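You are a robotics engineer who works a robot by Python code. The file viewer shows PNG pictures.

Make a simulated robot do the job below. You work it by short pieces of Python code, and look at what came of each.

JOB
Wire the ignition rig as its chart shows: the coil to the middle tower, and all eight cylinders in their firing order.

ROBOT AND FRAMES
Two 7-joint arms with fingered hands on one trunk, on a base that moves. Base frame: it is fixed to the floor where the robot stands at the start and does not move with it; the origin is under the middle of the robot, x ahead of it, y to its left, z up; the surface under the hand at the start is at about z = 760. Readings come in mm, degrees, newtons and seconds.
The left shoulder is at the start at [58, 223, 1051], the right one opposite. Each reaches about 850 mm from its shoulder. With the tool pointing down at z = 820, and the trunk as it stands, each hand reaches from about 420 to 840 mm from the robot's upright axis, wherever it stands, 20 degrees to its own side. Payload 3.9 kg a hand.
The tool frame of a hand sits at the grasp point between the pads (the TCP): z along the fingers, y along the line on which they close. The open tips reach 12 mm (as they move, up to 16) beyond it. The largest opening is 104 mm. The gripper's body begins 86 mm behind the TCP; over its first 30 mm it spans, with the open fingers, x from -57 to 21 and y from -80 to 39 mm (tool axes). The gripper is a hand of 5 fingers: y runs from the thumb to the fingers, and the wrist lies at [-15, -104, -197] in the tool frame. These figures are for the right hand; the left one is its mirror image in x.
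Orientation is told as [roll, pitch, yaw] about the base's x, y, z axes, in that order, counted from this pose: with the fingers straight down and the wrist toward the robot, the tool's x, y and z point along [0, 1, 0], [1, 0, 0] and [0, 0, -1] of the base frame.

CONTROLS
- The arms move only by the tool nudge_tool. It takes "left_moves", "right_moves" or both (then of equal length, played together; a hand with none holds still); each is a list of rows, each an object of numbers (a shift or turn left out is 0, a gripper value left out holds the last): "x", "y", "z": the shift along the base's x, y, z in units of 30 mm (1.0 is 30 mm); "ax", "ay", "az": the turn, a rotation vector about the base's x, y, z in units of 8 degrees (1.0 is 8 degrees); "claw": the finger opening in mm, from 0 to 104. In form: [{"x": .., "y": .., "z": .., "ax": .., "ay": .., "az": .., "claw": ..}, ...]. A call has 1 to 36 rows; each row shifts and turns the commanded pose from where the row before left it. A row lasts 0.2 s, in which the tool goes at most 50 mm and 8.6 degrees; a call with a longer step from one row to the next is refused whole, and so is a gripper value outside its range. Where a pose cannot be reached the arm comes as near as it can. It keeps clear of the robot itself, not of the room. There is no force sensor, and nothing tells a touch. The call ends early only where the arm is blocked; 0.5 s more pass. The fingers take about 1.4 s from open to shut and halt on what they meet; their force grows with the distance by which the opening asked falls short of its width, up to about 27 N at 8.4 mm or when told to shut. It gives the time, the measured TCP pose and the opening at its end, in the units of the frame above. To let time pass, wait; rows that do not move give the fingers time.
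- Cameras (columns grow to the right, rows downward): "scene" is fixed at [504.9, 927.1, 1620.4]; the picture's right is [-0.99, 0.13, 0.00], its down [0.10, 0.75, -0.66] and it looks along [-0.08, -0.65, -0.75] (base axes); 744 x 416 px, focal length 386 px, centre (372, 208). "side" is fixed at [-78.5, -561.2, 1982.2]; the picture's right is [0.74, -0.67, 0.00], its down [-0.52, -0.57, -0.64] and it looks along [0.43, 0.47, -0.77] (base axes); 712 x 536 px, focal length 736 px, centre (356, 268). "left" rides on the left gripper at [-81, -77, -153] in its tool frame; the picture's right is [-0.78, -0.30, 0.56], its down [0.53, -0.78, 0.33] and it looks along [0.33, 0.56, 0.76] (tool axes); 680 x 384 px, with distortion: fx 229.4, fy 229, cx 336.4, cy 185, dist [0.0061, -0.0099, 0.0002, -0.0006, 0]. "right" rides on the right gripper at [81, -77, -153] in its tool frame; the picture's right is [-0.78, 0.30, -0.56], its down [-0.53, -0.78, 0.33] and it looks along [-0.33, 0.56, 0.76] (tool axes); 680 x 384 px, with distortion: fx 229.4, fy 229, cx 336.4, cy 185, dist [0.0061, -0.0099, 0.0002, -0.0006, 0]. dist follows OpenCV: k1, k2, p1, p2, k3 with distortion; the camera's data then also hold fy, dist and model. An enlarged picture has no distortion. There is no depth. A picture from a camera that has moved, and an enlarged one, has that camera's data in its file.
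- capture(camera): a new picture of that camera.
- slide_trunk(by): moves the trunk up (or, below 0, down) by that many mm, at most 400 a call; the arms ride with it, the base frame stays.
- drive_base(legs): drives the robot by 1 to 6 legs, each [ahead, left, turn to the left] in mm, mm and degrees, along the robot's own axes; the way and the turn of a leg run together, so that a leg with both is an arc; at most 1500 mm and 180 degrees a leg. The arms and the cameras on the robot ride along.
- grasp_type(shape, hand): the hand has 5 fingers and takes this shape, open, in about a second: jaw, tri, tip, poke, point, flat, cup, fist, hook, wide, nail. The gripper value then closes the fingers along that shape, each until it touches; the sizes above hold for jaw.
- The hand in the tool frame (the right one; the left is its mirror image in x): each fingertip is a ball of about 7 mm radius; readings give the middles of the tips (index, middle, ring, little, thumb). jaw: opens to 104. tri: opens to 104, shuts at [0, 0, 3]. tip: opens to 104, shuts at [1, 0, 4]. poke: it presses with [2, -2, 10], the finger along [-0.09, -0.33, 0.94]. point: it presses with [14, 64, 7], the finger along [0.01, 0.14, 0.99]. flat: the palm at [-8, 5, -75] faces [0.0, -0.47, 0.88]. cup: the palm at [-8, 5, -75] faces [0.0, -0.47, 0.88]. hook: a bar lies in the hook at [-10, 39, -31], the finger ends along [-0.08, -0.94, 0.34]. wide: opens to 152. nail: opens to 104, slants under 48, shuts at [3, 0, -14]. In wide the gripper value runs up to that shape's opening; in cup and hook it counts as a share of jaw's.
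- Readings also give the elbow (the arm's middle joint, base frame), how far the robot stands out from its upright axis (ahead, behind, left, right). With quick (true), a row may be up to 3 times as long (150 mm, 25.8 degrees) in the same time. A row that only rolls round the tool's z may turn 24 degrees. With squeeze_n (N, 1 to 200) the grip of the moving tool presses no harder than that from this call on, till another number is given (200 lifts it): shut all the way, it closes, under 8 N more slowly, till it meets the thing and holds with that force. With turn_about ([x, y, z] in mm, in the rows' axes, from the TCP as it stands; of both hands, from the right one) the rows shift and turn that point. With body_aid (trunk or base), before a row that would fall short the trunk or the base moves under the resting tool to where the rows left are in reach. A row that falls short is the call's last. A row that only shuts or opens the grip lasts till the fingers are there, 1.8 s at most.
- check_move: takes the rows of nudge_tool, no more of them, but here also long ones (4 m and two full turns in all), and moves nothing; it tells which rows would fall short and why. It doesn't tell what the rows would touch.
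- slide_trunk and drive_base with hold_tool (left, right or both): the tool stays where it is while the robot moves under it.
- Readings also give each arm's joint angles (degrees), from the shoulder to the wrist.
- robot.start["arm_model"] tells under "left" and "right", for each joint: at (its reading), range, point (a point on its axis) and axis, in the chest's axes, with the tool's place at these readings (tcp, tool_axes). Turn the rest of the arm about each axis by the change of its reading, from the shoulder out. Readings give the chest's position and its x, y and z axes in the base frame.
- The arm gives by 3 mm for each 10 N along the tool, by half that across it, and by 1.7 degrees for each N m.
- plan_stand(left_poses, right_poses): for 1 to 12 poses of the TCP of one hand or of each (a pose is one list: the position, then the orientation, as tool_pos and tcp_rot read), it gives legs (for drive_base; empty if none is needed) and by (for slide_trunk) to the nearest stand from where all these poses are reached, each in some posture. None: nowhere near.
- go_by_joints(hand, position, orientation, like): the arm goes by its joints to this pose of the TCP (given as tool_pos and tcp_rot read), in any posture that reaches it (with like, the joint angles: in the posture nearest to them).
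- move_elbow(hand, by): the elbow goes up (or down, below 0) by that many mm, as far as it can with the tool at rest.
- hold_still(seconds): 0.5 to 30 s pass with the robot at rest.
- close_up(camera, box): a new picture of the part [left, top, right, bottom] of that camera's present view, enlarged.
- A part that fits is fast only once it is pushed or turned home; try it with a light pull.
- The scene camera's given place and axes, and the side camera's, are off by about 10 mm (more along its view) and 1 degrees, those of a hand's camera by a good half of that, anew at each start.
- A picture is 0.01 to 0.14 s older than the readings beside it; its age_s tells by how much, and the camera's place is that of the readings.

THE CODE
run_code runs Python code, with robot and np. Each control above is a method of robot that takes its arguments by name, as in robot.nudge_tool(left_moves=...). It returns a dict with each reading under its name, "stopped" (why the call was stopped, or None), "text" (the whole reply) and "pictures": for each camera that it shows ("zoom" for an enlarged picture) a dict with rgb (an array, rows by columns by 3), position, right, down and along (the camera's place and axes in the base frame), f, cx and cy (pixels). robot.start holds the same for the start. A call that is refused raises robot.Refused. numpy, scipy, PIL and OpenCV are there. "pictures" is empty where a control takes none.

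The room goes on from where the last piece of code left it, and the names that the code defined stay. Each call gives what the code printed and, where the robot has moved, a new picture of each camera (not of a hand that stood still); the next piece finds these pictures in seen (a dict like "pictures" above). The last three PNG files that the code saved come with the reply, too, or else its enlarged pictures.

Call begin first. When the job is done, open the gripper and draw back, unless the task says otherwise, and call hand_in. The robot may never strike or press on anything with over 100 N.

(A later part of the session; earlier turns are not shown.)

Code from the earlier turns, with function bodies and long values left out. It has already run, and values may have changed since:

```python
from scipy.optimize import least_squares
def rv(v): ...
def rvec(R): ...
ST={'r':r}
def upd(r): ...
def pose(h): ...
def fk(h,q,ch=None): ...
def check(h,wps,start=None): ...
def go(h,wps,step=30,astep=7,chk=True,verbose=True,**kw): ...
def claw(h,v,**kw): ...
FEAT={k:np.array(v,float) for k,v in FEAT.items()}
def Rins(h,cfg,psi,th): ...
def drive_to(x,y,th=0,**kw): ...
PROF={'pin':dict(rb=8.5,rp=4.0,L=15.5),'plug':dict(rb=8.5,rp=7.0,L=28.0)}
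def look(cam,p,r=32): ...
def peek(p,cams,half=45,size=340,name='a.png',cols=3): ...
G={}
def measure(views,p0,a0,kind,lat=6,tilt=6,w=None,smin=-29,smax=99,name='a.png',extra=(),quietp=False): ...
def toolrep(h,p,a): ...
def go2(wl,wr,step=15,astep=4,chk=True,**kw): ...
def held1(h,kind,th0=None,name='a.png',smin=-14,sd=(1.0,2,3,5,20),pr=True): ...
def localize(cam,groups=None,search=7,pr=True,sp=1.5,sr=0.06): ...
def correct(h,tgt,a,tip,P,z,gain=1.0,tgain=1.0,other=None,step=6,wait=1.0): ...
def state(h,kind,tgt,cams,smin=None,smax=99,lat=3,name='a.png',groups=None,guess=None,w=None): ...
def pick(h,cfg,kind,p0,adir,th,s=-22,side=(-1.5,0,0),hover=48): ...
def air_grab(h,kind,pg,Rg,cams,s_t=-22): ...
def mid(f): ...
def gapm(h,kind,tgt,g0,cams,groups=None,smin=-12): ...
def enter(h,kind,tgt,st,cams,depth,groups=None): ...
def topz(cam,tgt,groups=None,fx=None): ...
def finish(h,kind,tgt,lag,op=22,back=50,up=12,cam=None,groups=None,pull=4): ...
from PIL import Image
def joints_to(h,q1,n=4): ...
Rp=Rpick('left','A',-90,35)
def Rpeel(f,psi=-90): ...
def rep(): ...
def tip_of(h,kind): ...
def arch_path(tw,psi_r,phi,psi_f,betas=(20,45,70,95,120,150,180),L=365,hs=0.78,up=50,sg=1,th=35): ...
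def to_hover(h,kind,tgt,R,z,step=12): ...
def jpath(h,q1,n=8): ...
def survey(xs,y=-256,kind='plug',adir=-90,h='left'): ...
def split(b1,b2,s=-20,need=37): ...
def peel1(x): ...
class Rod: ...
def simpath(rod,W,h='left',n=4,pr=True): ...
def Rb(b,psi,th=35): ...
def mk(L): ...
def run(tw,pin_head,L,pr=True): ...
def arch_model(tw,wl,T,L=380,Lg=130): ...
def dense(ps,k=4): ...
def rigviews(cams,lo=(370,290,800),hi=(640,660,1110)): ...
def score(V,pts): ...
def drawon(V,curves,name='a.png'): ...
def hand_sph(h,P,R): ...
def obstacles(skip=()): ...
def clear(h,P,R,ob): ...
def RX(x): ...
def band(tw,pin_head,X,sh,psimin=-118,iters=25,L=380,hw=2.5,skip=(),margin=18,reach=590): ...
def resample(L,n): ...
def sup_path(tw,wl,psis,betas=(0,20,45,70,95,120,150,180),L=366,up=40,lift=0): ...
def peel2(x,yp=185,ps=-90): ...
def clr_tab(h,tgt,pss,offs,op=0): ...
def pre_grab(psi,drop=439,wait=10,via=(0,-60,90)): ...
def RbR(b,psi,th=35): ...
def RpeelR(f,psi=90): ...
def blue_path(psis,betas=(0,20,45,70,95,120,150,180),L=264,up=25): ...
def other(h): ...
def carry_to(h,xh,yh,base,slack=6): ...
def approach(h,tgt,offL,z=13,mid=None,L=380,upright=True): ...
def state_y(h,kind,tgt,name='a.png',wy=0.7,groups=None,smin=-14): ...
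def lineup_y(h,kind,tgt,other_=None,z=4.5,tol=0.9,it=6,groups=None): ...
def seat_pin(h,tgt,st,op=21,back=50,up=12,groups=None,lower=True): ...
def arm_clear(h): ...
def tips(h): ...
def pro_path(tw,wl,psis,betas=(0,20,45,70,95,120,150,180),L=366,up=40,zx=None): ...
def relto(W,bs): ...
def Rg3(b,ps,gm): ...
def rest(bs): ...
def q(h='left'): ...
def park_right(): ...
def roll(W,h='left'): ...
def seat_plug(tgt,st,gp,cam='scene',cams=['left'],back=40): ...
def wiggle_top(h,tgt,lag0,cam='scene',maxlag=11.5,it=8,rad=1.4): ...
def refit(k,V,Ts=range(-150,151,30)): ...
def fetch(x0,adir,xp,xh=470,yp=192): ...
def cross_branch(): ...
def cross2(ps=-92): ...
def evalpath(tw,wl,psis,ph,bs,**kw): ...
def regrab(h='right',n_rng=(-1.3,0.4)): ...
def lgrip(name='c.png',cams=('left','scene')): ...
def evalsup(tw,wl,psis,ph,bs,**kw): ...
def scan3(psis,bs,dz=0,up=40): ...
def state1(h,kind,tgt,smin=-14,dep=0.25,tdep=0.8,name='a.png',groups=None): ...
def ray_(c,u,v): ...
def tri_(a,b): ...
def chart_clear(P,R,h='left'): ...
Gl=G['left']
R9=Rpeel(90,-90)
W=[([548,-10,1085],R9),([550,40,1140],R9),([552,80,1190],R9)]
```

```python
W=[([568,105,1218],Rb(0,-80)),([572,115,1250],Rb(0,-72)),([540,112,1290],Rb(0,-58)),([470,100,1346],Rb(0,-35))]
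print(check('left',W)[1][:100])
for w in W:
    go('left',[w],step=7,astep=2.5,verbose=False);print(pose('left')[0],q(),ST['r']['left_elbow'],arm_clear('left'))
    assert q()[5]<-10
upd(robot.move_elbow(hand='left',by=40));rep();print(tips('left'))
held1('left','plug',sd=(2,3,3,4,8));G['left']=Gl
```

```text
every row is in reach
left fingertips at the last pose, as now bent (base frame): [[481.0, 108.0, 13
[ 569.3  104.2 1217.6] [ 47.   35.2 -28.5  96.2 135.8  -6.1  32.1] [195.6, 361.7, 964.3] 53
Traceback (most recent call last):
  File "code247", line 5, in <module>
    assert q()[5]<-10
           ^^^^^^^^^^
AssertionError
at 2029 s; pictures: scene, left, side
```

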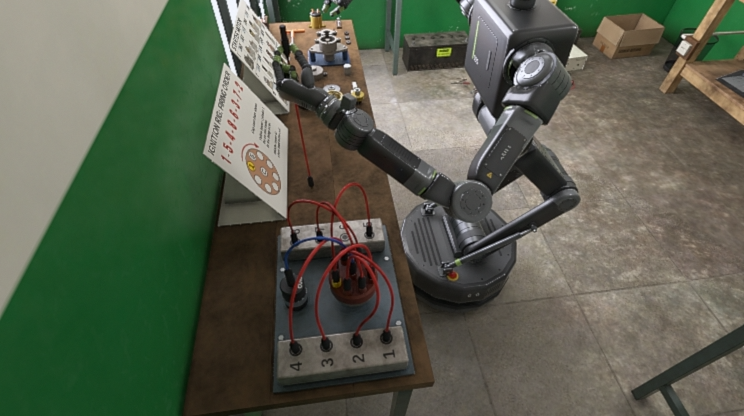

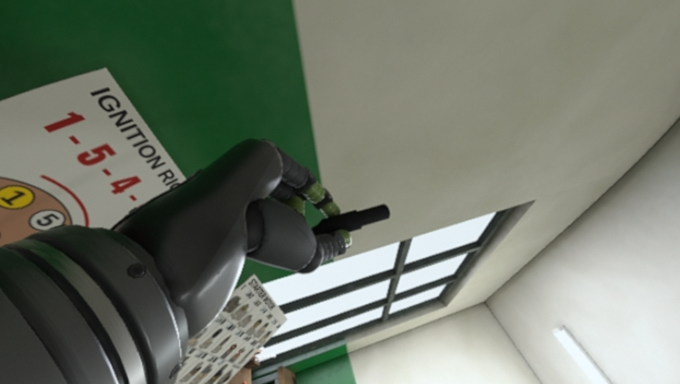

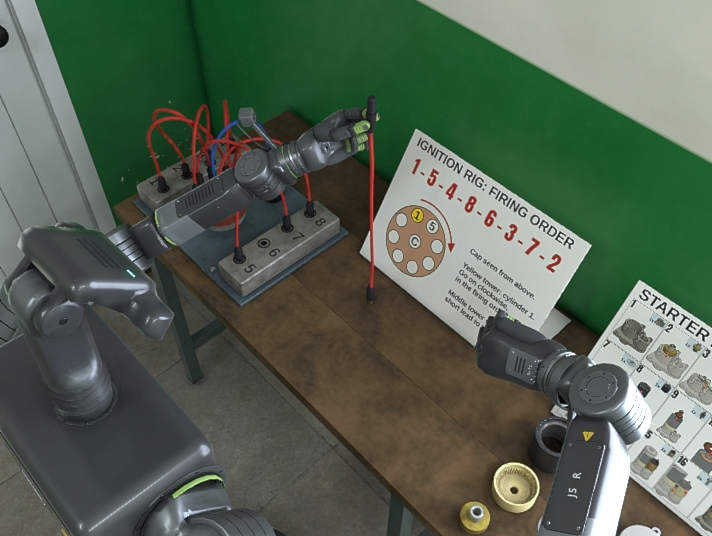

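```python
am=robot.start['arm_model']['left'];print(am['range'])
def ikz(q0,P,R,ze,h='left'):
    def f(x):
        p,r,pts,_=fk(h,x);return np.concatenate([p-P,rvec(r@R.T)*3,[(pts[3][2]-ze)*0.3],(x-q0)*1e-3])
    s=least_squares(f,q0);return s.x,s.cost
q0=q()
for name,path in dict(
  A=[([570,105,1250],-80,10,980),([540,105,1290],-70,10,1000),([500,100,1330],-55,5,1030),([470,100,1346],-35,0,1050),([470,100,1346],-35,0,1100)],
  B=[([570,105,1250],-85,0,965),([520,105,1300],-85,0,990),([470,100,1346],-85,0,1020),([470,100,1346],-70,0,1020),([470,100,1346],-55,0,1020),([470,100,1346],-35,0,1020),([470,100,1346],-35,0,1100)]).items():
    x=q0.copy();Pp,psp,gp_,zp=pose('left')[0],-80,0,964
    for P,ps,gm,ze in path:
        for t in np.linspace(0,1,5)[1:]:
            x,c=ikz(x,Pp+(np.array(P)-Pp)*t,Rg3(0,psp+(ps-psp)*t,gp_+(gm-gp_)*t),zp+(ze-zp)*t)
        Pp,psp,gp_,zp=np.array(P,float),ps,gm,ze;print(name,P,ps,gm,ze,x.round(),round(c,2))
```

```text
[[-66.0, 170.0], [-23.0, 147.0], [-147.0, 147.0], [2.0, 144.0], [-164.0, 164.0], [-115.0, 115.0], [-172.0, 172.0]]
A [570, 105, 1250] -80 10 980 [ 52.  34. -22.  96.  87. -20.  77.] 0.0
A [540, 105, 1290] -70 10 1000 [ 54.  40. -26. 110.  34. -25. 133.] 0.0
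A [500, 100, 1330] -55 5 1030 [ 62.  41. -36. 123.  -3. -49. 167.] 0.0
A [470, 100, 1346] -35 0 1050 [ 70.  34. -48. 129. -24. -79. 170.] 0.0
A [470, 100, 1346] -35 0 1100 [ 80.  40. -60. 129. -21. -83. 180.] 0.0
B [570, 105, 1250] -85 0 965 [ 50.  31. -22.  92. 116. -17.  52.] 0.0
B [520, 105, 1300] -85 0 990 [ 52.  39. -24. 105.  83. -13.  94.] 0.0
B [470, 100, 1346] -85 0 1020 [ 56.  45. -25. 115.  51. -16. 135.] 0.0
B [470, 100, 1346] -70 0 1020 [ 57.  44. -28. 123.  10. -33. 167.] 0.0
B [470, 100, 1346] -55 0 1020 [ 60.  39. -33. 128.  -7. -53. 170.] 0.0
B [470, 100, 1346] -35 0 1020 [ 64.  29. -41. 129. -25. -76. 163.] 0.0
B [470, 100, 1346] -35 0 1100 [ 80.  40. -60. 129. -21. -83. 180.] 0.0
at 2029 s; pictures: none, as the robot has not moved
```

```python
for P,ps,gm in [([570,105,1225],-83,6),([570,105,1250],-80,10),([555,105,1270],-75,10),([540,105,1290],-70,10),([520,103,1310],-62,8),([500,100,1330],-55,5),([485,100,1340],-45,2),([470,100,1346],-35,0)]:
    go('left',[(P,Rg3(0,ps,gm))],step=7,astep=2.5,verbose=False);print(pose('left')[0],q(),ST['r']['left_elbow'],arm_clear('left'))
    assert q()[5]<-8
rep();print(tips('left'))
held1('left','plug',sd=(2,3,3,4,8));G['left']=Gl
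```

```text
[ 571.3  105.6 1225.3] [ 52.9  40.4 -33.8  94.1 136.3 -10.3  35.6] [197.6, 387.7, 995.1] 55
[ 570.   107.  1250.9] [ 64.9  48.7 -47.9  96.8 136.2  -3.   43.2] [197.9, 421.4, 1052.8] 89
Traceback (most recent call last):
  File "code249", line 3, in <module>
    assert q()[5]<-8
           ^^^^^^^^^
AssertionError
at 2035 s; pictures: scene, left, side
```

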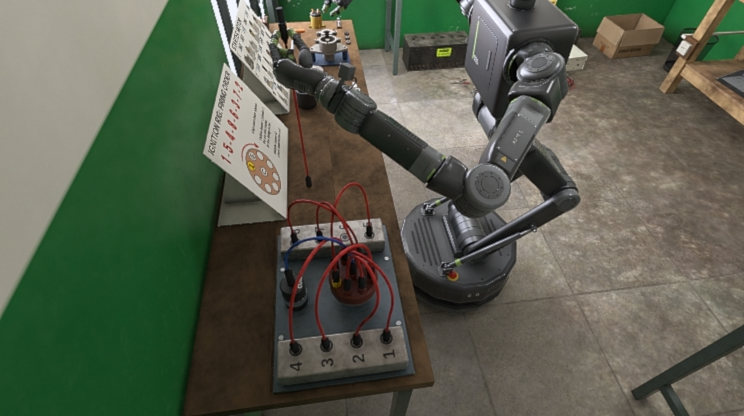

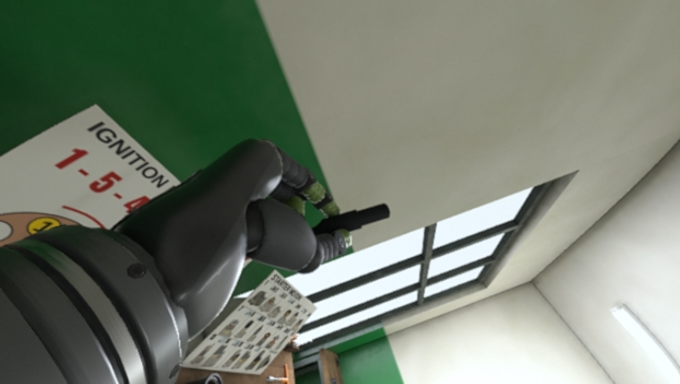

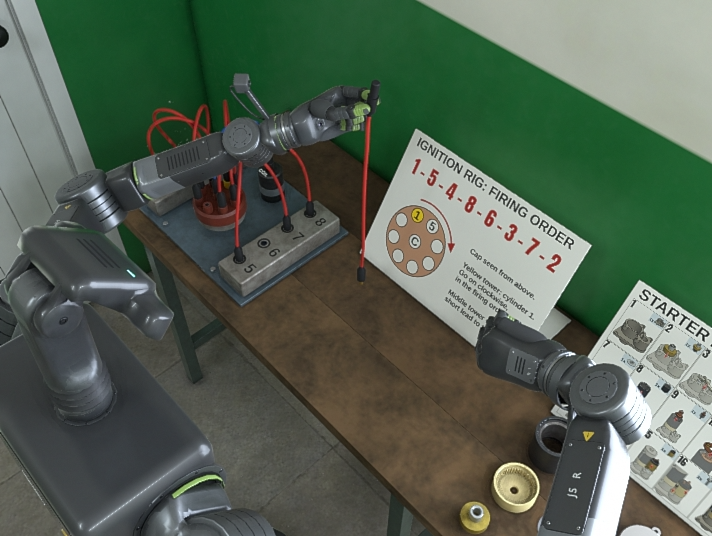

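```python
def elb_to(z,h='left'):
    d=z-ST['r'][h+'_elbow'][2]
    if abs(d)>8: upd(robot.move_elbow(hand=h,by=float(d)))
elb_to(980);print(q(),ST['r']['left_elbow'],arm_clear('left'))
assert q()[5]<-12
for P,ps,gm,ze in [([555,105,1270],-78,12,985),([540,105,1290],-74,12,995),([520,103,1310],-68,10,1005),([500,100,1330],-60,7,1020),([485,100,1340],-50,3,1030),([470,100,1346],-35,0,None)]:
    go('left',[(P,Rg3(0,ps,gm))],step=7,astep=2.5,verbose=False);print(pose('left')[0],q(),ST['r']['left_elbow'],arm_clear('left'))
    if ze and q()[5]>-30: elb_to(ze);print('   ',q(),ST['r']['left_elbow'],arm_clear('left'))
    assert q()[5]<-8
rep();print(tips('left'))
held1('left','plug',sd=(2,3,3,4,8));G['left']=Gl
```

```text
[ 51.5  34.7 -22.4  97.2  86.1 -20.1  78.3] [210.4, 361.3, 979.6] 76
[ 555.3  102.5 1269.5] [ 52.8  35.9 -21.5 102.3  70.2 -24.   94.8] [210.5, 368.6, 986.3] 100
    [ 52.8  35.9 -21.5 102.3  70.2 -24.   94.8] [210.5, 368.6, 986.3] 100
[ 539.8  104.4 1291.7] [ 51.9  32.8 -16.2 107.9  54.5 -31.5 106.9] [215.9, 356.0, 979.0] 116
[ 518.9  102.2 1309.2] [ 50.1  26.  -11.1 115.4  37.8 -40.4 116.2] [224.9, 322.0, 959.0] 127
[ 500.8  101.6 1329.3] [ 49.9  17.2  -8.8 122.1  20.4 -50.  122.4] [236.9, 275.3, 946.4] 134
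[ 484.9  101.1 1339.1] [ 49.5  11.8 -12.4 127.2   0.  -55.6 129.5] [235.5, 246.3, 939.1] 143
[ 469.7   98.6 1346.2] [ 52.8  10.9 -24.3 129.  -26.9 -66.7 141.4] [255.2, 232.5, 952.4] 136
t 2048.3 base [-34.1, -42.7, 0.1] chest [-45.4, -42.8, 1149.5] [-265.0, 126.0]
  left [469.7, 98.6, 1346.2] [-125.1, 0.2, 54.6] op 12.3 q [52.8, 10.9, -24.3, 129.0, -26.9, -66.7, 141.4] elb [255.2, 232.5, 952.4]
  right [457.6, -286.9, 1137.4] [-54.7, -0.6, 125.2] op 18.9 q [132.3, 68.0, -119.6, 94.5, -20.9, 62.1, 47.1] elb [110.2, -560.1, 1226.8]
24.83082761407682
  t 2048.3 op 12.3 n=[(75, 81)] rms=0.08 left in tool: shoulder [-16.1   1.9  18. ] th 34.4 ay -0.6 grip s -21.5 axis pt [1.6 2.1 5.9]
at 2049 s; pictures: scene, left, side, a.png
```

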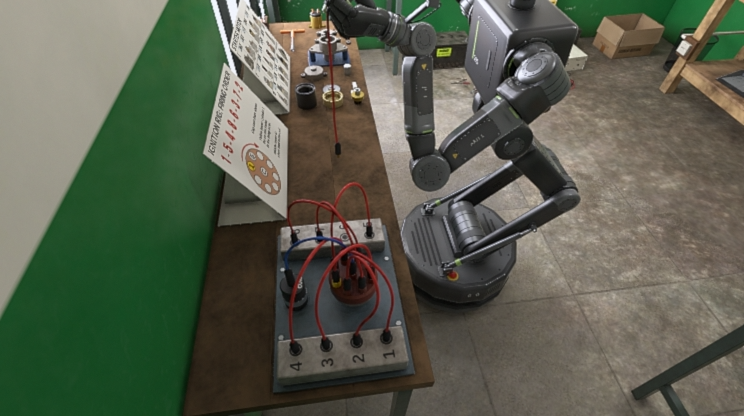

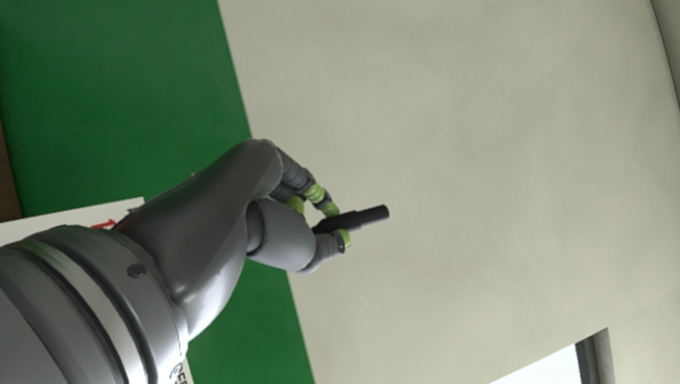

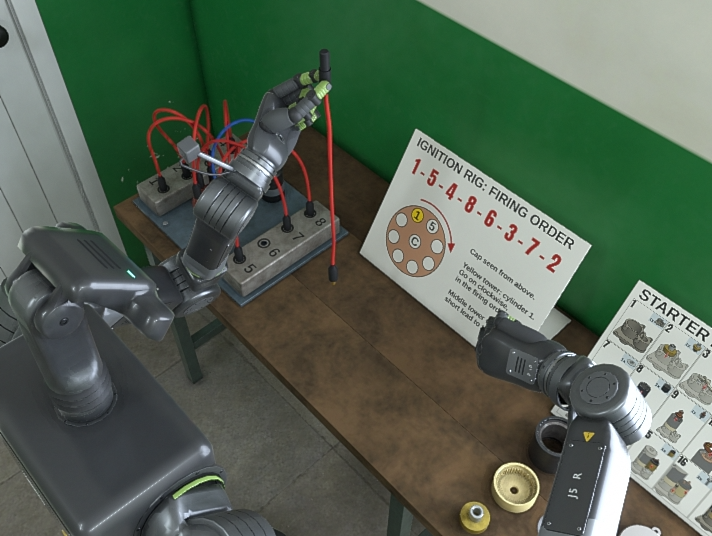

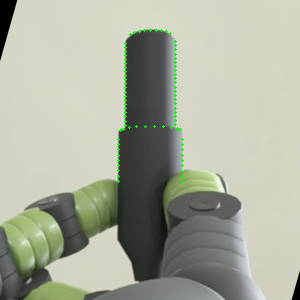

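```python
upd(robot.move_elbow(hand='left',by=65));print(q(),ST['r']['left_elbow'])
V=rigviews(['scene','side'])
ob=obstacles()
for psis,bs in (([10,20,32,45,58,68,75,78],(-40,-120)),([10,20,35,50,65,76,82,84],(-40,-120)),([10,20,35,50,65,76,82,84],(-20,-180))):
    W=evalpath('t6','w6',psis,-35,bs,up=45)
pg,Rg=pre_grab(22,drop=440)
rep()
peek(pg,['scene','side','right'],half=50)
```

```text
[ 64.5  28.2 -40.6 128.8 -25.4 -77.  162.3] [257.8, 328.2, 1020.1]
[10, 20, 32, 45, 58, 68, 75, 78] [1.4, 6.2, 0.6, 0.7, 0.6, 0.3, 0.8, 2.7, 6.4, 7.7] -1 
   clear [(169, 17), (129, 17), (101, 17), (97, 17), (74, 12), (39, 11), (16, 11), (4, 11), (12, 12), (9, 11)] tip [303, 282, 240, 187, 129, 81, 32, 52, 47, 53]
   every row is in reach
[10, 20, 35, 50, 65, 76, 82, 84] [1.4, 6.2, 0.7, 0.7, 0.4, -0.8, -0.7, 2.8, 6.6, 8.0] -7 
   clear [(169, 17), (129, 17), (99, 17), (96, 17), (76, 12), (42, 11), (19, 11), (6, 11), (15, 11), (12, 11)] tip [303, 282, 240, 186, 126, 75, 29, 52, 47, 53]
   every row is in reach
[10, 20, 35, 50, 65, 76, 82, 84] [1.4, 6.2, 0.7, 0.7, 0.4, -0.8, -0.7, 2.8, 6.6, 8.0] -7 
   clear [(169, 17), (129, 17), (99, 17), (96, 17), (76, 12), (42, 11), (19, 11), (6, 11), (15, 11), (12, 11)] tip [303, 282, 240, 186, 126, 75, 29, 52, 47, 53]
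   every row is in reach
right at [407.4  79.7 928.9] [-55.1   0.3 111.9] err [-2.3  4.1 -1.4] [-0.2 -0.2 -0.1] q [115.0, 9.0, -132.1, 114.8, -15.3, -29.2, 62.8] elb [304.1, -302.6, 1258.1]
t 2068.8 base [-34.1, -42.7, 0.1] chest [-43.3, -40.0, 1151.1] [-265.0, 126.0]
  left [469.9, 101.2, 1346.6] [-125.1, 0.3, 55.1] op 11.8 q [65.0, 28.8, -41.3, 129.0, -25.3, -77.4, 163.0] elb [258.9, 328.9, 1027.0]
  right [408.3, 78.3, 928.2] [-55.1, 0.2, 112.0] op 26.2 q [114.9, 9.3, -132.1, 114.8, -15.6, -29.1, 62.8] elb [302.3, -303.5, 1258.7]
at 2069 s; pictures: scene, right, side, a.png
```

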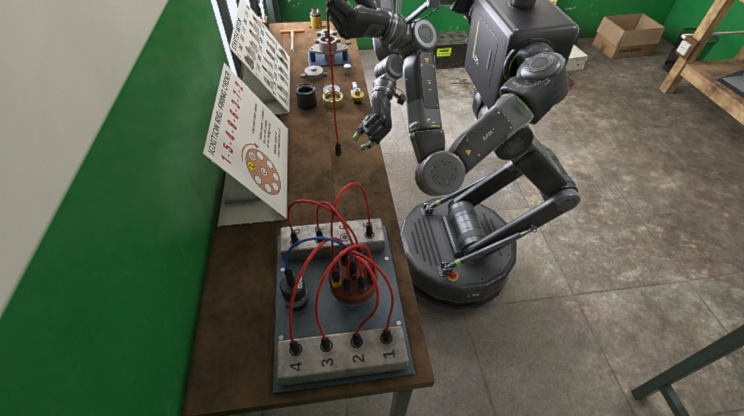

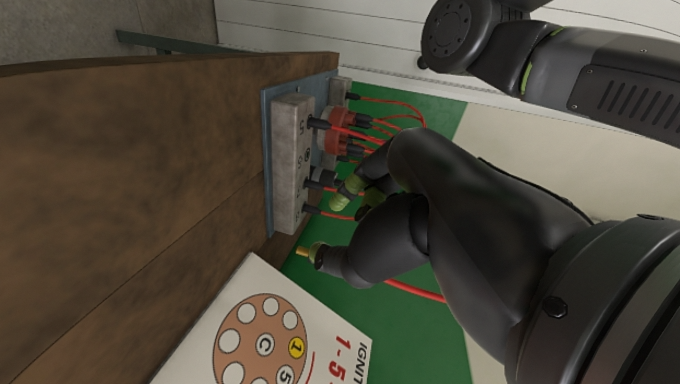

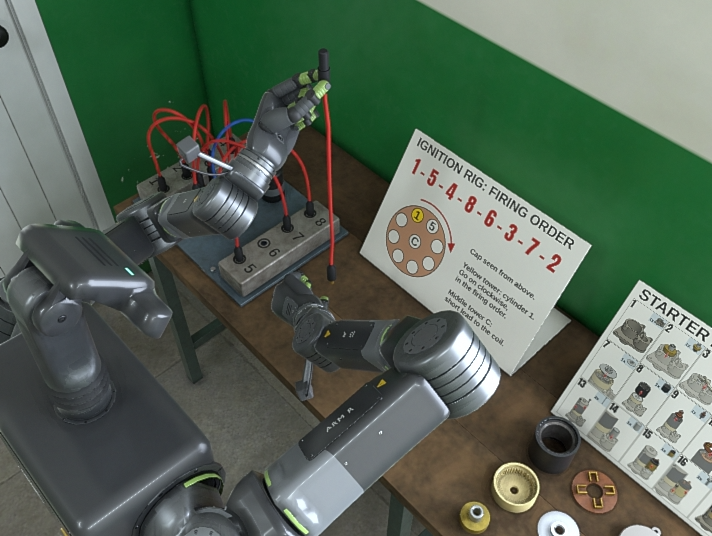

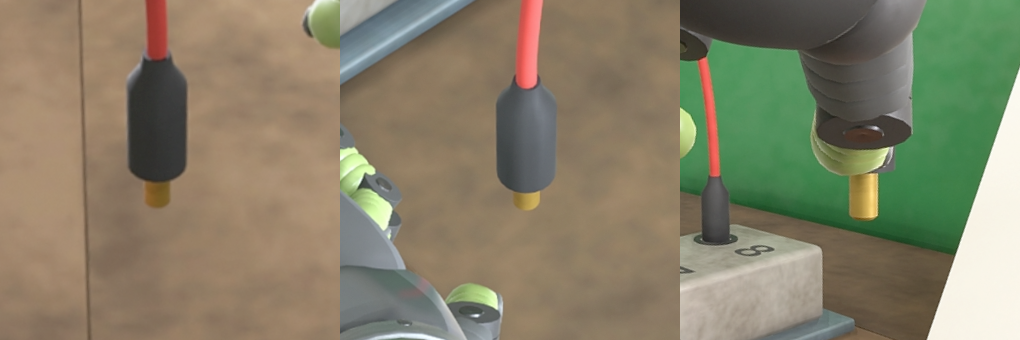

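```python
def hm(tw,wl,psis,ph,up=45):
    W=pro_path(tw,wl,psis,up=up);We=W+[(FEAT[wl]+[0,0,66],Rins('left','A',psis[-1],35)),(FEAT[wl]+[0,0,52],Rins('left','A',psis[-1],35)),(FEAT[wl]+[0,0,20],Rins('left','A',psis[-1],35))]
    rod=Rod(FEAT[tw]+[0,0,41],ph);o=simpath(rod,[(W[0][0],Rb(0,-35))]+We,pr=False)
    print(tw,ph,[round(float(v[0]),1) for v in o],'M',o[-2][1].round(1),'top',o[-1][3][np.argmax(o[-1][3][:,2])].round(),'rod-arch',[round(float((np.linalg.norm(dense(v[3],2)[8:-8,None]-ob[0][None],axis=2)-ob[1]-3.5).min())) for v in o[-6:]])
    return o
for ph in(-95,-65,-35,-5,25): o=hm('t6','w6',[10,20,32,45,58,68,75,78],ph)
o=hm('t7','w7',[10,20,32,45,58,68,75,78],-35);o=hm('t5','w5',[10,20,32,45,50,50,50,50],-35)
```

```text
t6 -95 [3.3, 5.6, 0.9, 0.8, 0.6, -0.2, 0.8, 3.3, 7.6, 8.2, 9.2] M [ 8.2  2.1 -2. ] top [ 453.  368. 1033.] rod-arch [37, 34, 18, 6, 2, -2]
t6 -65 [2.4, 5.9, 0.8, 0.7, 0.6, 0.2, 0.8, 3.0, 7.0, 7.6, 8.5] M [ 7.6  3.3 -1. ] top [ 457.  369. 1033.] rod-arch [40, 36, 17, 7, 3, -4]
t6 -35 [1.4, 6.2, 0.6, 0.7, 0.6, 0.3, 0.8, 2.7, 6.4, 6.9, 7.7] M [6.9 4.5 0.1] top [ 460.  370. 1033.] rod-arch [42, 39, 17, 7, 4, -1]
t6 -5 [-0.6, 4.6, 0.4, 0.5, 0.5, 0.4, 0.9, 2.4, 5.6, 6.1, 6.7] M [6.1 5.7 1.1] top [ 464.  371. 1033.] rod-arch [45, 42, 17, 7, 4, 0]
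t6 25 [-1.6, -3.5, 0.2, 0.4, 0.5, 0.4, 0.9, 2.0, 4.8, 5.2, 5.6] M [5.2 6.7 2.1] top [ 468.  373. 1033.] rod-arch [48, 45, 17, 7, 4, 1]
t7 -35 [1.4, 6.0, 0.9, 0.8, -1.3, -3.3, -4.0, -3.8, -2.0, 0.3, 0.9] M [ 0.3 -0.  -0.3] top [ 499.  409. 1018.] rod-arch [4, 1, 0, 7, 3, -5]
t5 -35 [1.4, 6.0, -0.8, -3.7, -6.2, -6.8, -6.5, -3.1, 4.5, 5.0, 5.7] M [5.  3.6 3.1] top [ 466.  370. 1029.] rod-arch [-1, 1, 5, -1, -2, -3]
at 2069 s; pictures: none, as the robot has not moved
```

```python
air_grab('right','pin',pg,Rg,['scene','side'])
print(tips('right'),ST['r']['right_fingertips']);rep()
R=pose('right')[1]
print([round(clear('right',np.array([368,y,931.]),R,ob).min()) for y in range(160,460,20)])
```

```text
boot [473.7  96.8 906.6] axis% [   1.2    1.  -100. ] miss [(-0.0, -0.0), (-0.0, 0.1)] ang [0.0, 0.0] ['n=[(69, 72)] rms=0.29', 'n=[(66, 66)] rms=0.07']
  air [  0.7   6.  -24.9] n=[(65, 66)] rms=0.13
  air [  1.4   0.8 -21. ] n=[(66, 66)] rms=0.10
  air [ -0.1  -0.6 -20.9] n=[(66, 66)] rms=0.15
20 20.2; 16.5 16.2; 0 11.5; 
  t 2079.0 op 11.5 n=[(56, 58)] rms=0.14 right in tool: shoulder [15.2 -1.4 17.2] th 38.3 ay -2.4 grip s -20.4 axis pt [-0.9 -0.6  4.5]
21.71957642312575 [[0.6, 11.6, 2.6], [-8.2, -1.4, -59.0], [-25.4, -4.2, -65.2], [-37.0, -5.9, -69.9], [-0.1, -10.1, 2.0]]
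t 2079.0 base [-34.1, -42.7, 0.1] chest [-44.8, -41.6, 1155.1] [-269.0, 122.0]
  left [469.9, 101.3, 1346.4] [-125.1, 0.3, 55.1] op 11.8 q [64.5, 29.0, -41.5, 129.0, -25.7, -77.2, 163.4] elb [254.9, 330.8, 1025.4]
  right [471.5, 98.0, 929.6] [-54.9, 0.2, 111.8] op 11.5 q [109.0, 8.9, -127.2, 99.8, -13.0, -16.9, 57.1] elb [309.8, -298.5, 1231.2]
[135, 117, 99, 82, 67, 54, 46, 39, 31, 33, 42, 50, 61, 66, 58]
at 2079 s; pictures: scene, right, side, b.png, a.png
```

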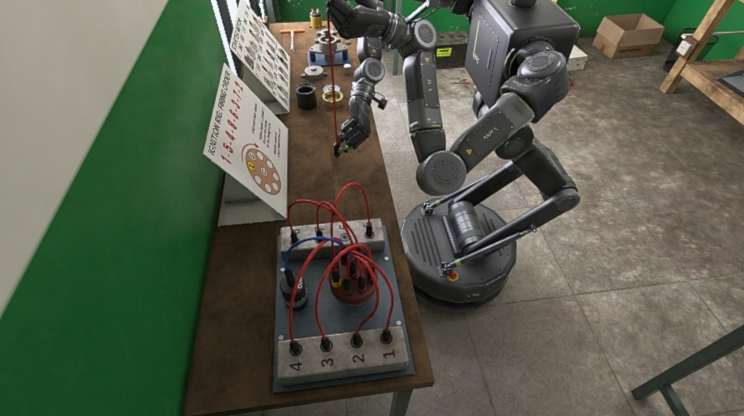

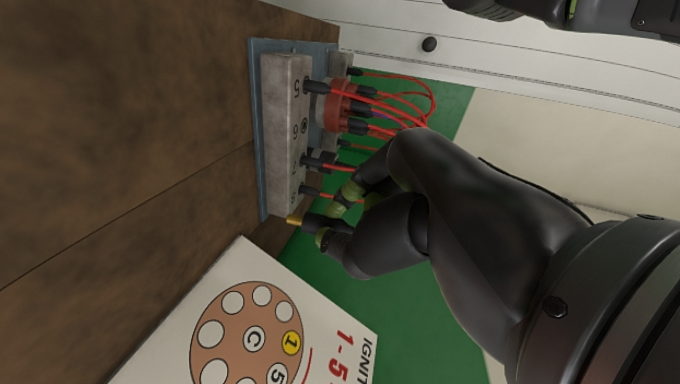

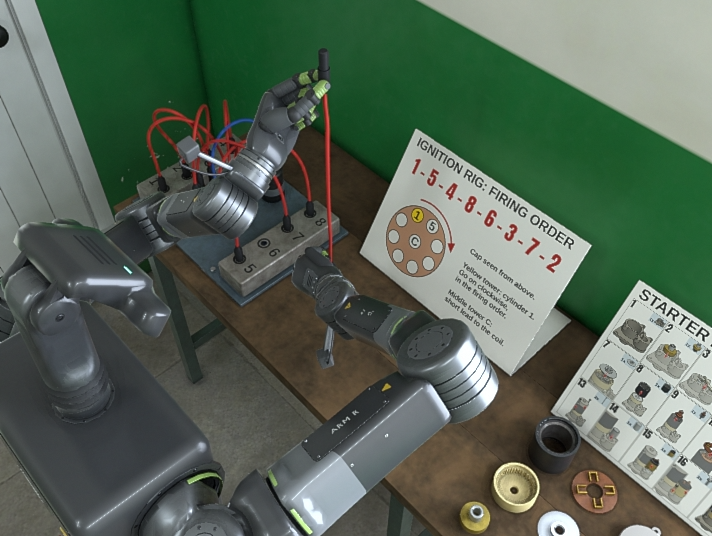

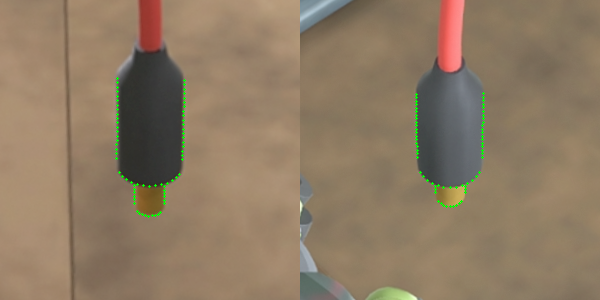

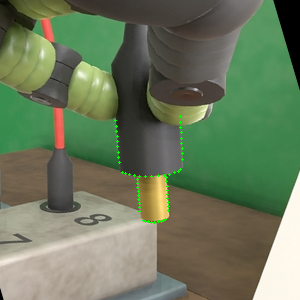

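```python
regrab(n_rng=(-1.6,0.1));rep()
```

```text
air [ -0.5  -0.9 -20.8] n=[(66, 66)] rms=0.14
  air [ -0.7  -1.  -20.8] n=[(65, 66)] rms=0.14
20 20.2; 16.5 16.8; 0 13.5; 
  t 2088.0 op 13.5 n=[(57, 58)] rms=0.14 right in tool: shoulder [16.7 -0.3 14.7] th 36.7 ay -1.6 grip s -20.1 axis pt [0.6 0.3 2.7]
23.855607307297795 [[0.7, 12.2, 3.3], [-7.9, -2.5, -57.3], [-25.3, -5.3, -65.0], [-37.3, -5.6, -70.0], [-0.4, -11.6, 2.1]]
t 2088.0 base [-34.1, -42.7, 0.1] chest [-44.8, -41.6, 1155.1] [-269.0, 122.0]
  left [469.9, 101.3, 1346.5] [-125.1, 0.3, 55.1] op 13.5 q [64.5, 29.0, -41.5, 129.0, -25.7, -77.2, 163.4] elb [254.9, 330.8, 1025.4]
  right [471.6, 98.0, 929.5] [-54.9, 0.2, 111.8] op 13.5 q [109.0, 8.9, -127.2, 99.8, -13.0, -16.9, 57.1] elb [309.8, -298.5, 1231.2]
at 2088 s; pictures: scene, side, a.png
```

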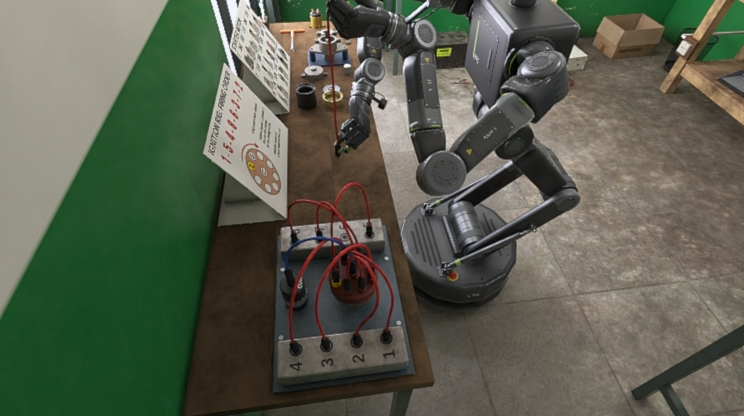

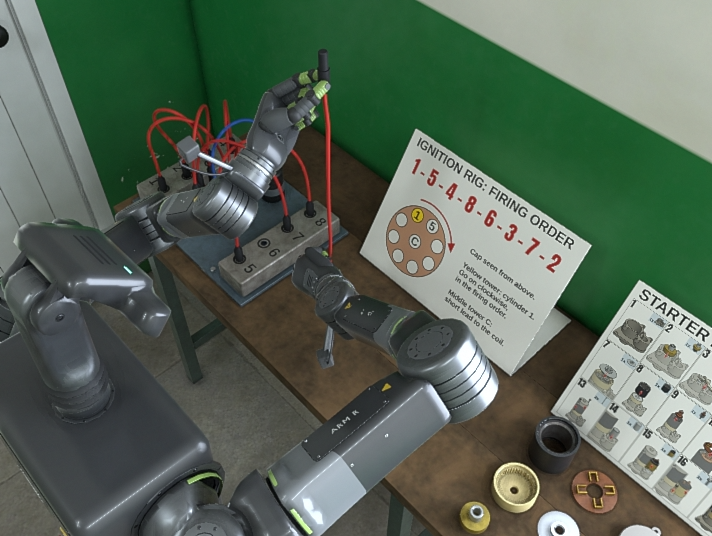

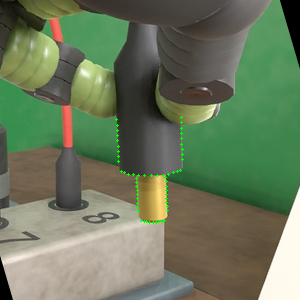

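```python
P,R=pose('right');p0=P+R@G['right'][0];a0=R@G['right'][1]
p,a,fits=measure([look(c,p0,40) for c in ['right','scene']],p0,a0,'pin',lat=4,name='b.png',smin=[-14,-14]);toolrep('right',p,a)
carry_to('right',370,445-18,(-75,345),slack=3)
print(tips('left'),tips('right'),ST['r']['right_fingertips'],arm_clear('left'),arm_clear('right'))
held1('right','pin',sd=(1,2,3,4,10))
```

```text
boot [474.9  99.6 907.1] axis% [  6.1   0.2 -99.8] miss [(0.0, -0.0), (0.0, 0.1)] ang [-0.0, -0.0] ['n=[(58, 58)] rms=0.15', 'n=[(42, 52)] rms=0.30']
right in tool: shoulder [16.2  0.3 15.9] th 38.4 ay -1.0 grip s -20.4 axis pt [0.2 0.6 3.2]
base [-136.1, -40.7, 0.3] L [369.8, 98.7, 1343.3] R [370.4, 98.1, 929.4] out [523.0, 383.0, 439.0, 323.0] t 2091.1
base [-132.9, 281.9, -0.3] L [371.7, 420.9, 1343.9] R [374.1, 419.3, 929.2] out [523.0, 383.0, 440.0, 322.0] t 2094.0
base [-73.1, 346.8, -0.1] L [373.3, 416.3, 1344.3] R [373.5, 416.3, 929.4] out [465.0, 383.0, 373.0, 394.0] t 2096.5
t 2096.5 base [-73.1, 346.8, -0.1] chest [-85.4, 344.7, 1155.1] [-271.0, 120.0]
  left [373.3, 416.3, 1344.3] [-125.0, 0.1, 54.7] op 13.2 q [65.8, 15.4, -48.9, 134.2, -35.9, -90.4, 154.7] elb [246.2, 637.4, 1020.3]
  right [373.5, 416.3, 929.4] [-55.0, 0.0, 111.5] op 12.8 q [111.2, 20.0, -130.1, 117.7, -15.1, -24.8, 53.3] elb [252.8, 22.6, 1239.9]
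25.844341740504824 25.225780463644725 [[0.7, 12.2, 3.3], [-8.7, -1.6, -58.3], [-25.3, -4.2, -65.0], [-37.3, -5.6, -70.0], [1.4, -13.0, 2.4]] 124 136
  t 2096.5 op 12.8 n=[(57, 58)] rms=0.08 right in tool: shoulder [17.6 -0.1 17.1] th 38.2 ay 1.1 grip s -22.2 axis pt [ 0.1 -0.5  3.4]
at 2097 s; pictures: scene, right, left, side, b.png, a.png
```

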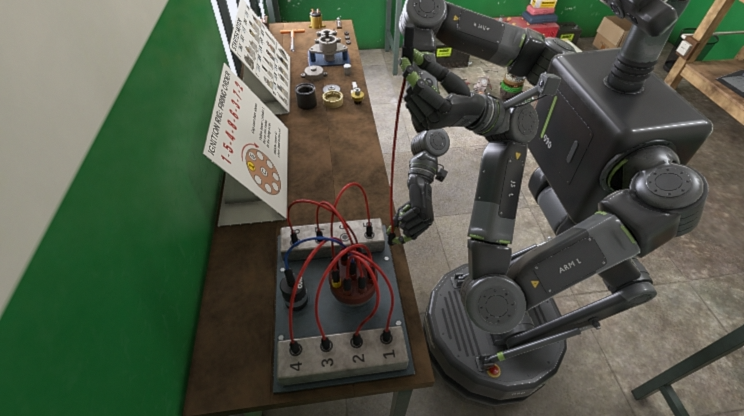

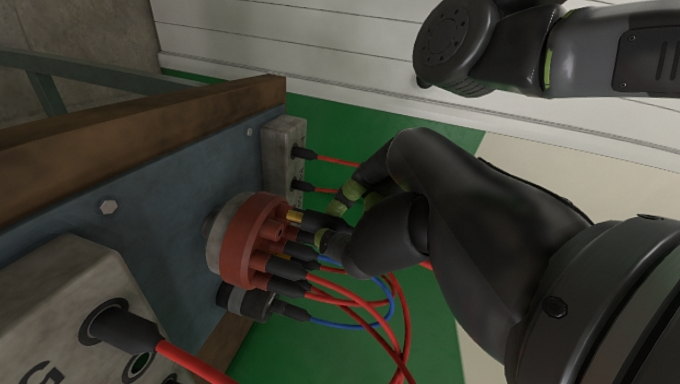

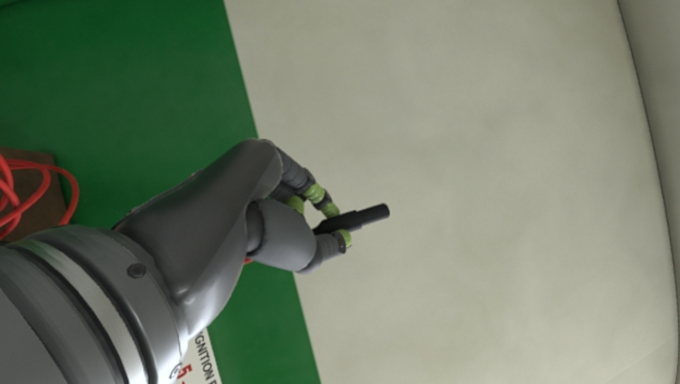

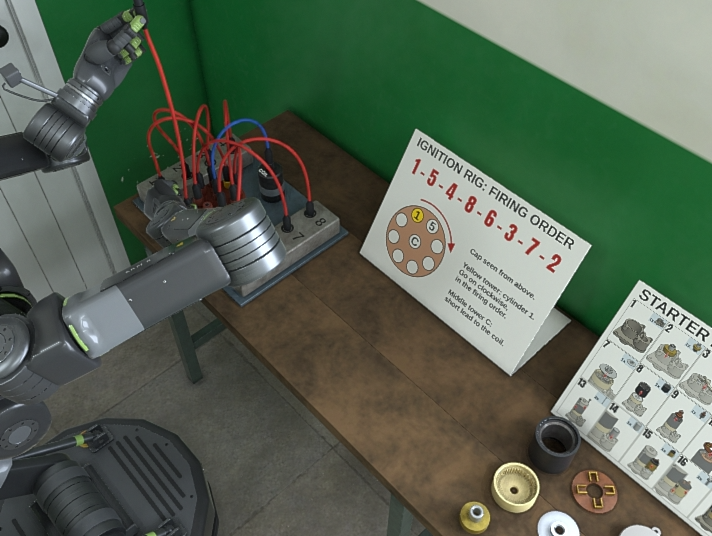

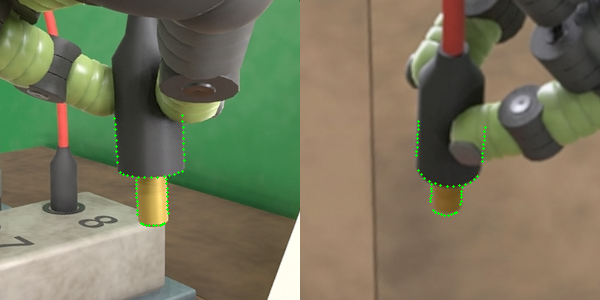

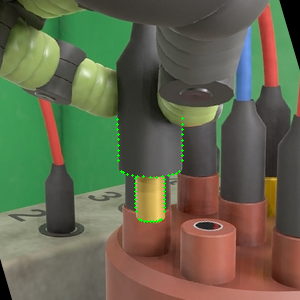

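```python
P,R=pose('right');pt,at=G['right'];PL=pose('left')[0]
P1=FEAT['t6']+[-40,-16,13]-R@(pt+PROF['pin']['L']*at)
go2([(PL+(P1-P)+[2,0,0],None)],[(P1,None)],step=8);upd(robot.hold_still(seconds=1))
st=state('right','pin','t6',['right','scene'],smin=[-14,-20])
print(localize('right',None,pr=True)[1],arm_clear('left'))
```

```text
left [388.9, 427.0, 1337.0] [-125.0, 0.1, 54.6] op 13.3 q [60.4, 14.9, -44.0, 133.0, -36.4, -83.6, 153.0] elb [234.9, 637.0, 994.1]
right [388.8, 427.3, 922.3] [-54.8, 0.0, 111.5] op 12.8 q [109.2, 18.3, -129.2, 113.5, -15.5, -23.0, 53.5] elb [260.0, 31.5, 1228.5]
boot [392.2 428.5 899. ] axis% [  2.6   3.2 -99.9] miss [(0.0, -0.0), (0.0, 0.3)] ang [-0.0, -0.0] ['n=[(54, 58)] rms=0.11', 'n=[(38, 54)] rms=0.18']
  tip-hole [-39.48, -15.73, 14.23] shoulder-hole [-39.9, -16.2, 29.2] tilt [1.5, 1.9] | th 37.3 ay 1.2 s -21.4 axpt [-0.2 -1.8  3.8] op 12.8 holes [1, 99]
  loc right [-0.92, 1.05, -0.03] [0.0, 0.0, 0.0] {'t6': 0.01}
[-0.9  1.1 -0.   0.   0.   0. ] 132
at 2099 s; pictures: scene, right, left, side, a.png
```

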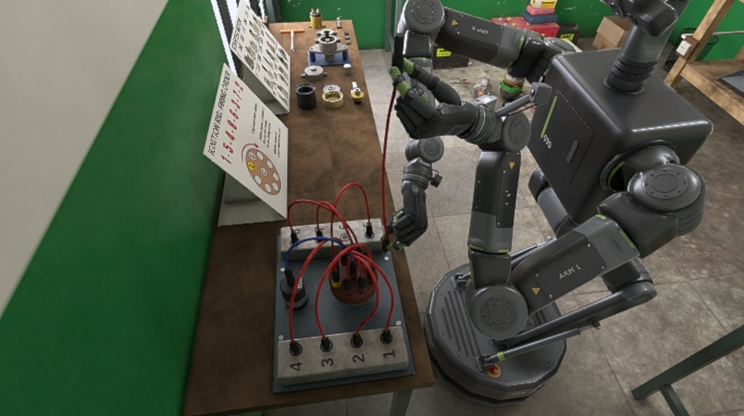

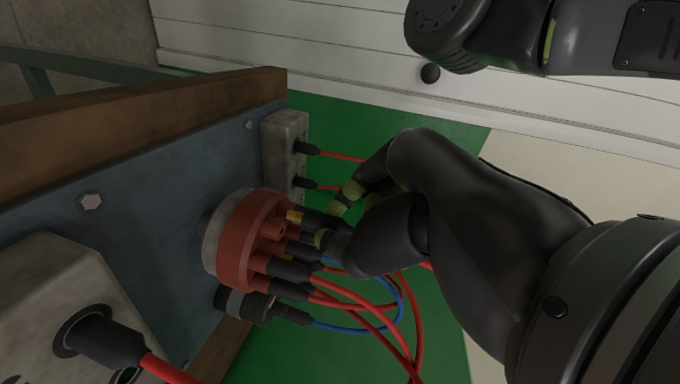

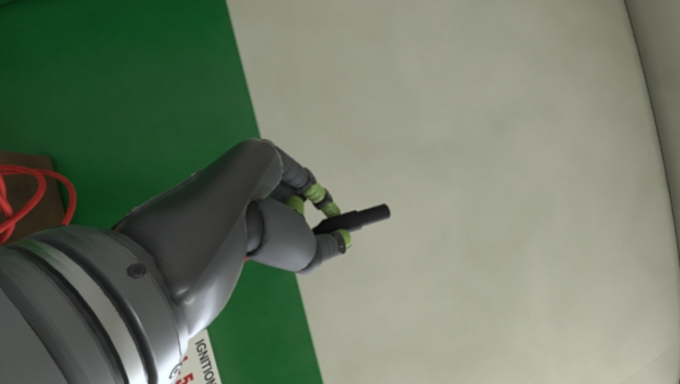

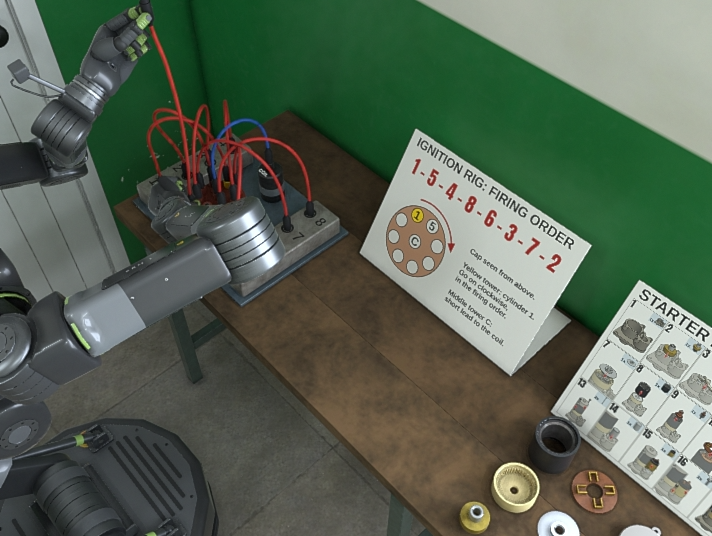

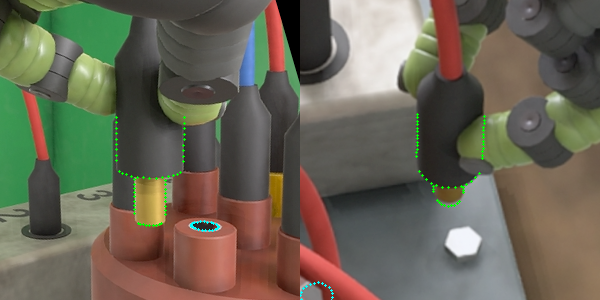

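```python
p,a,tip,P=st
correct('right','t6',a,tip,P,11,tgain=0.7,other=[40,14,-3],step=7)
G0=G['right']
st2=state('right','pin','t6',['right','scene'],smin=[-14,-20],name='b.png');G['right']=G0
st=state1('right','pin','t6')
print(pose('left')[0]-pose('right')[0],arm_clear('left'))
peek(FEAT['t6']+[0,10,30],['right','scene','side'],half=45,name='c.png')
```

```text
boot [429.5 443.4 895.6] axis% [ -8.2 -10.2 -99.1] miss [(0.0, -0.0), (0.0, 0.5)] ang [0.0, 0.2] ['n=[(54, 60)] rms=0.19', 'n=[(28, 48)] rms=0.23']
  tip-hole [-3.82, -2.87, 10.89] shoulder-hole [-2.6, -1.3, 25.8] tilt [-4.7, -5.9] | th 29.9 ay -2.5 s -22.6 axpt [-0.8 -1.2  4.7] op 12.8 holes [1, 99]
   n=[(56, 58)] rms=0.17 x=[ 0.1  0.3  1.1 -0.4  1.5] [ 0.1  0.2  0.7  0.  -0.   0. ]
  tip-hole [-1.77, -0.78, 10.79] tilt [-0.0, -1.1] th 36.1 op 12.8 holes 1
[  2.2  -3.9 414.7] 138
at 2102 s; pictures: scene, right, left, side, b.png, a.png, c.png
```

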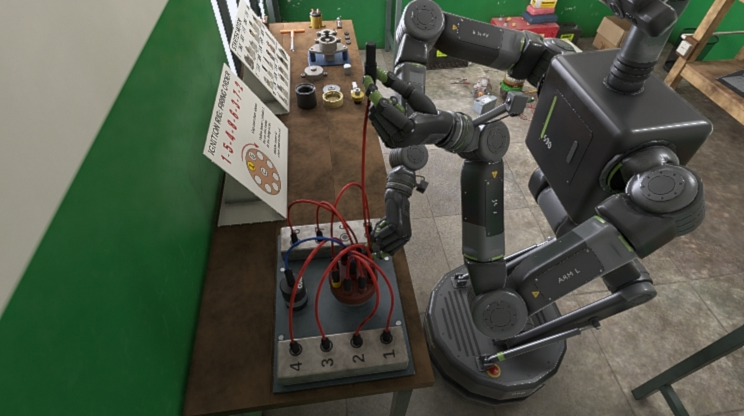

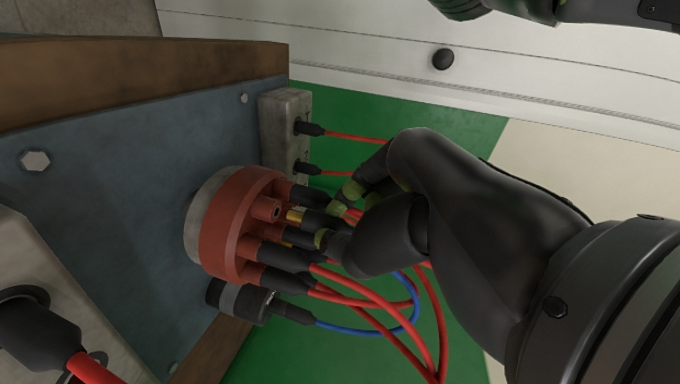

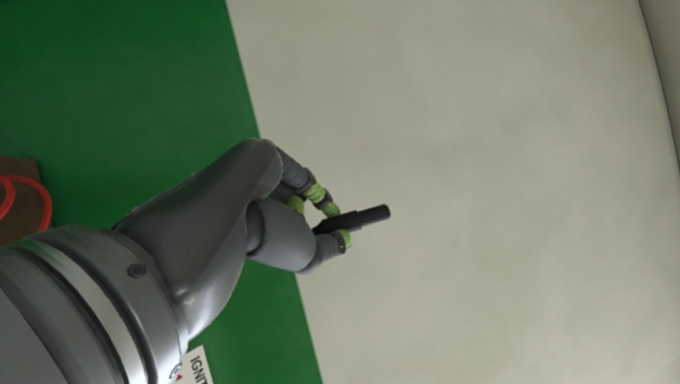

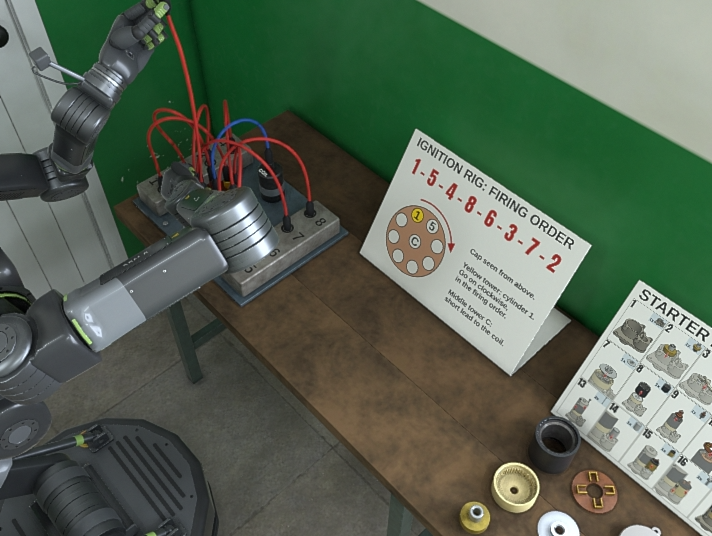

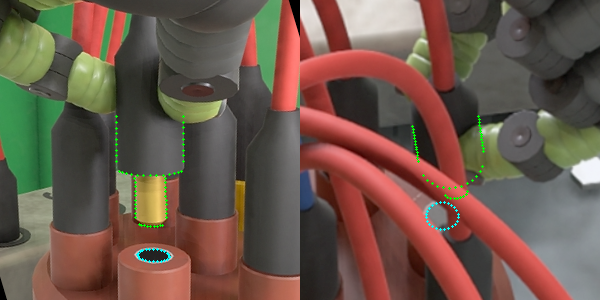

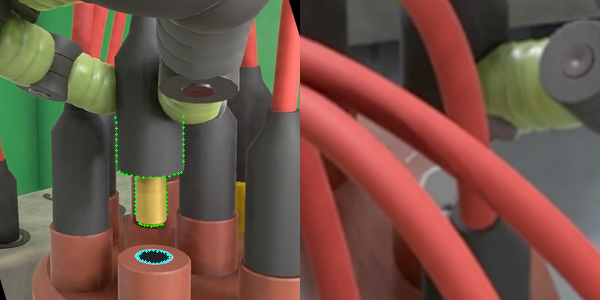

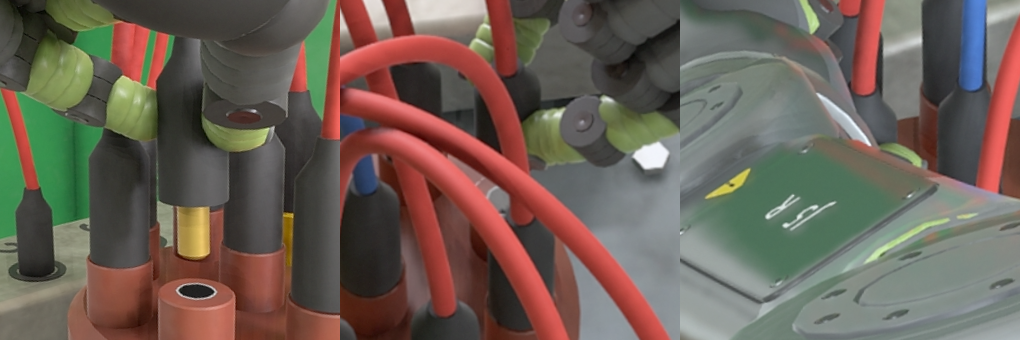

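```python
p,a,tip,P=st
correct('right','t6',a,tip+[-0.2,-0.2,0],P,4.5,gain=1,tgain=0,other=[-3,2,-8],step=4)
st=state1('right','pin','t6',name='b.png')
e=st[2]-FEAT['t6']
if np.hypot(*e[:2])>0.8:
    p,a,tip,P=st;correct('right','t6',a,tip,P,4.0,gain=0.75,tgain=0,step=4);st=state1('right','pin','t6',name='b.png')
print(pose('left')[0]-pose('right')[0])
peek(FEAT['t6']+[0,5,25],['right','scene','side'],half=32)
```

```text
n=[(58, 58)] rms=0.09 x=[ 2.3 -0.  -2.6  0.3 -2.3] [-0.2  0.3  0.1  0.   0.   0. ]
  tip-hole [1.54, 0.09, 5.02] tilt [1.3, 0.7] th 38.0 op 12.8 holes 1
   n=[(57, 58)] rms=0.08 x=[-1.1 -0.   1.9 -0.9 -0.2] [ 0.3  0.1  0.9  0.  -0.   0. ]
  tip-hole [1.55, 0.19, 3.59] tilt [2.1, 0.2] th 38.5 op 12.8 holes 1
[ -3.8  -1.8 414.2]
at 2105 s; pictures: scene, right, left, side, b.png, a.png
```

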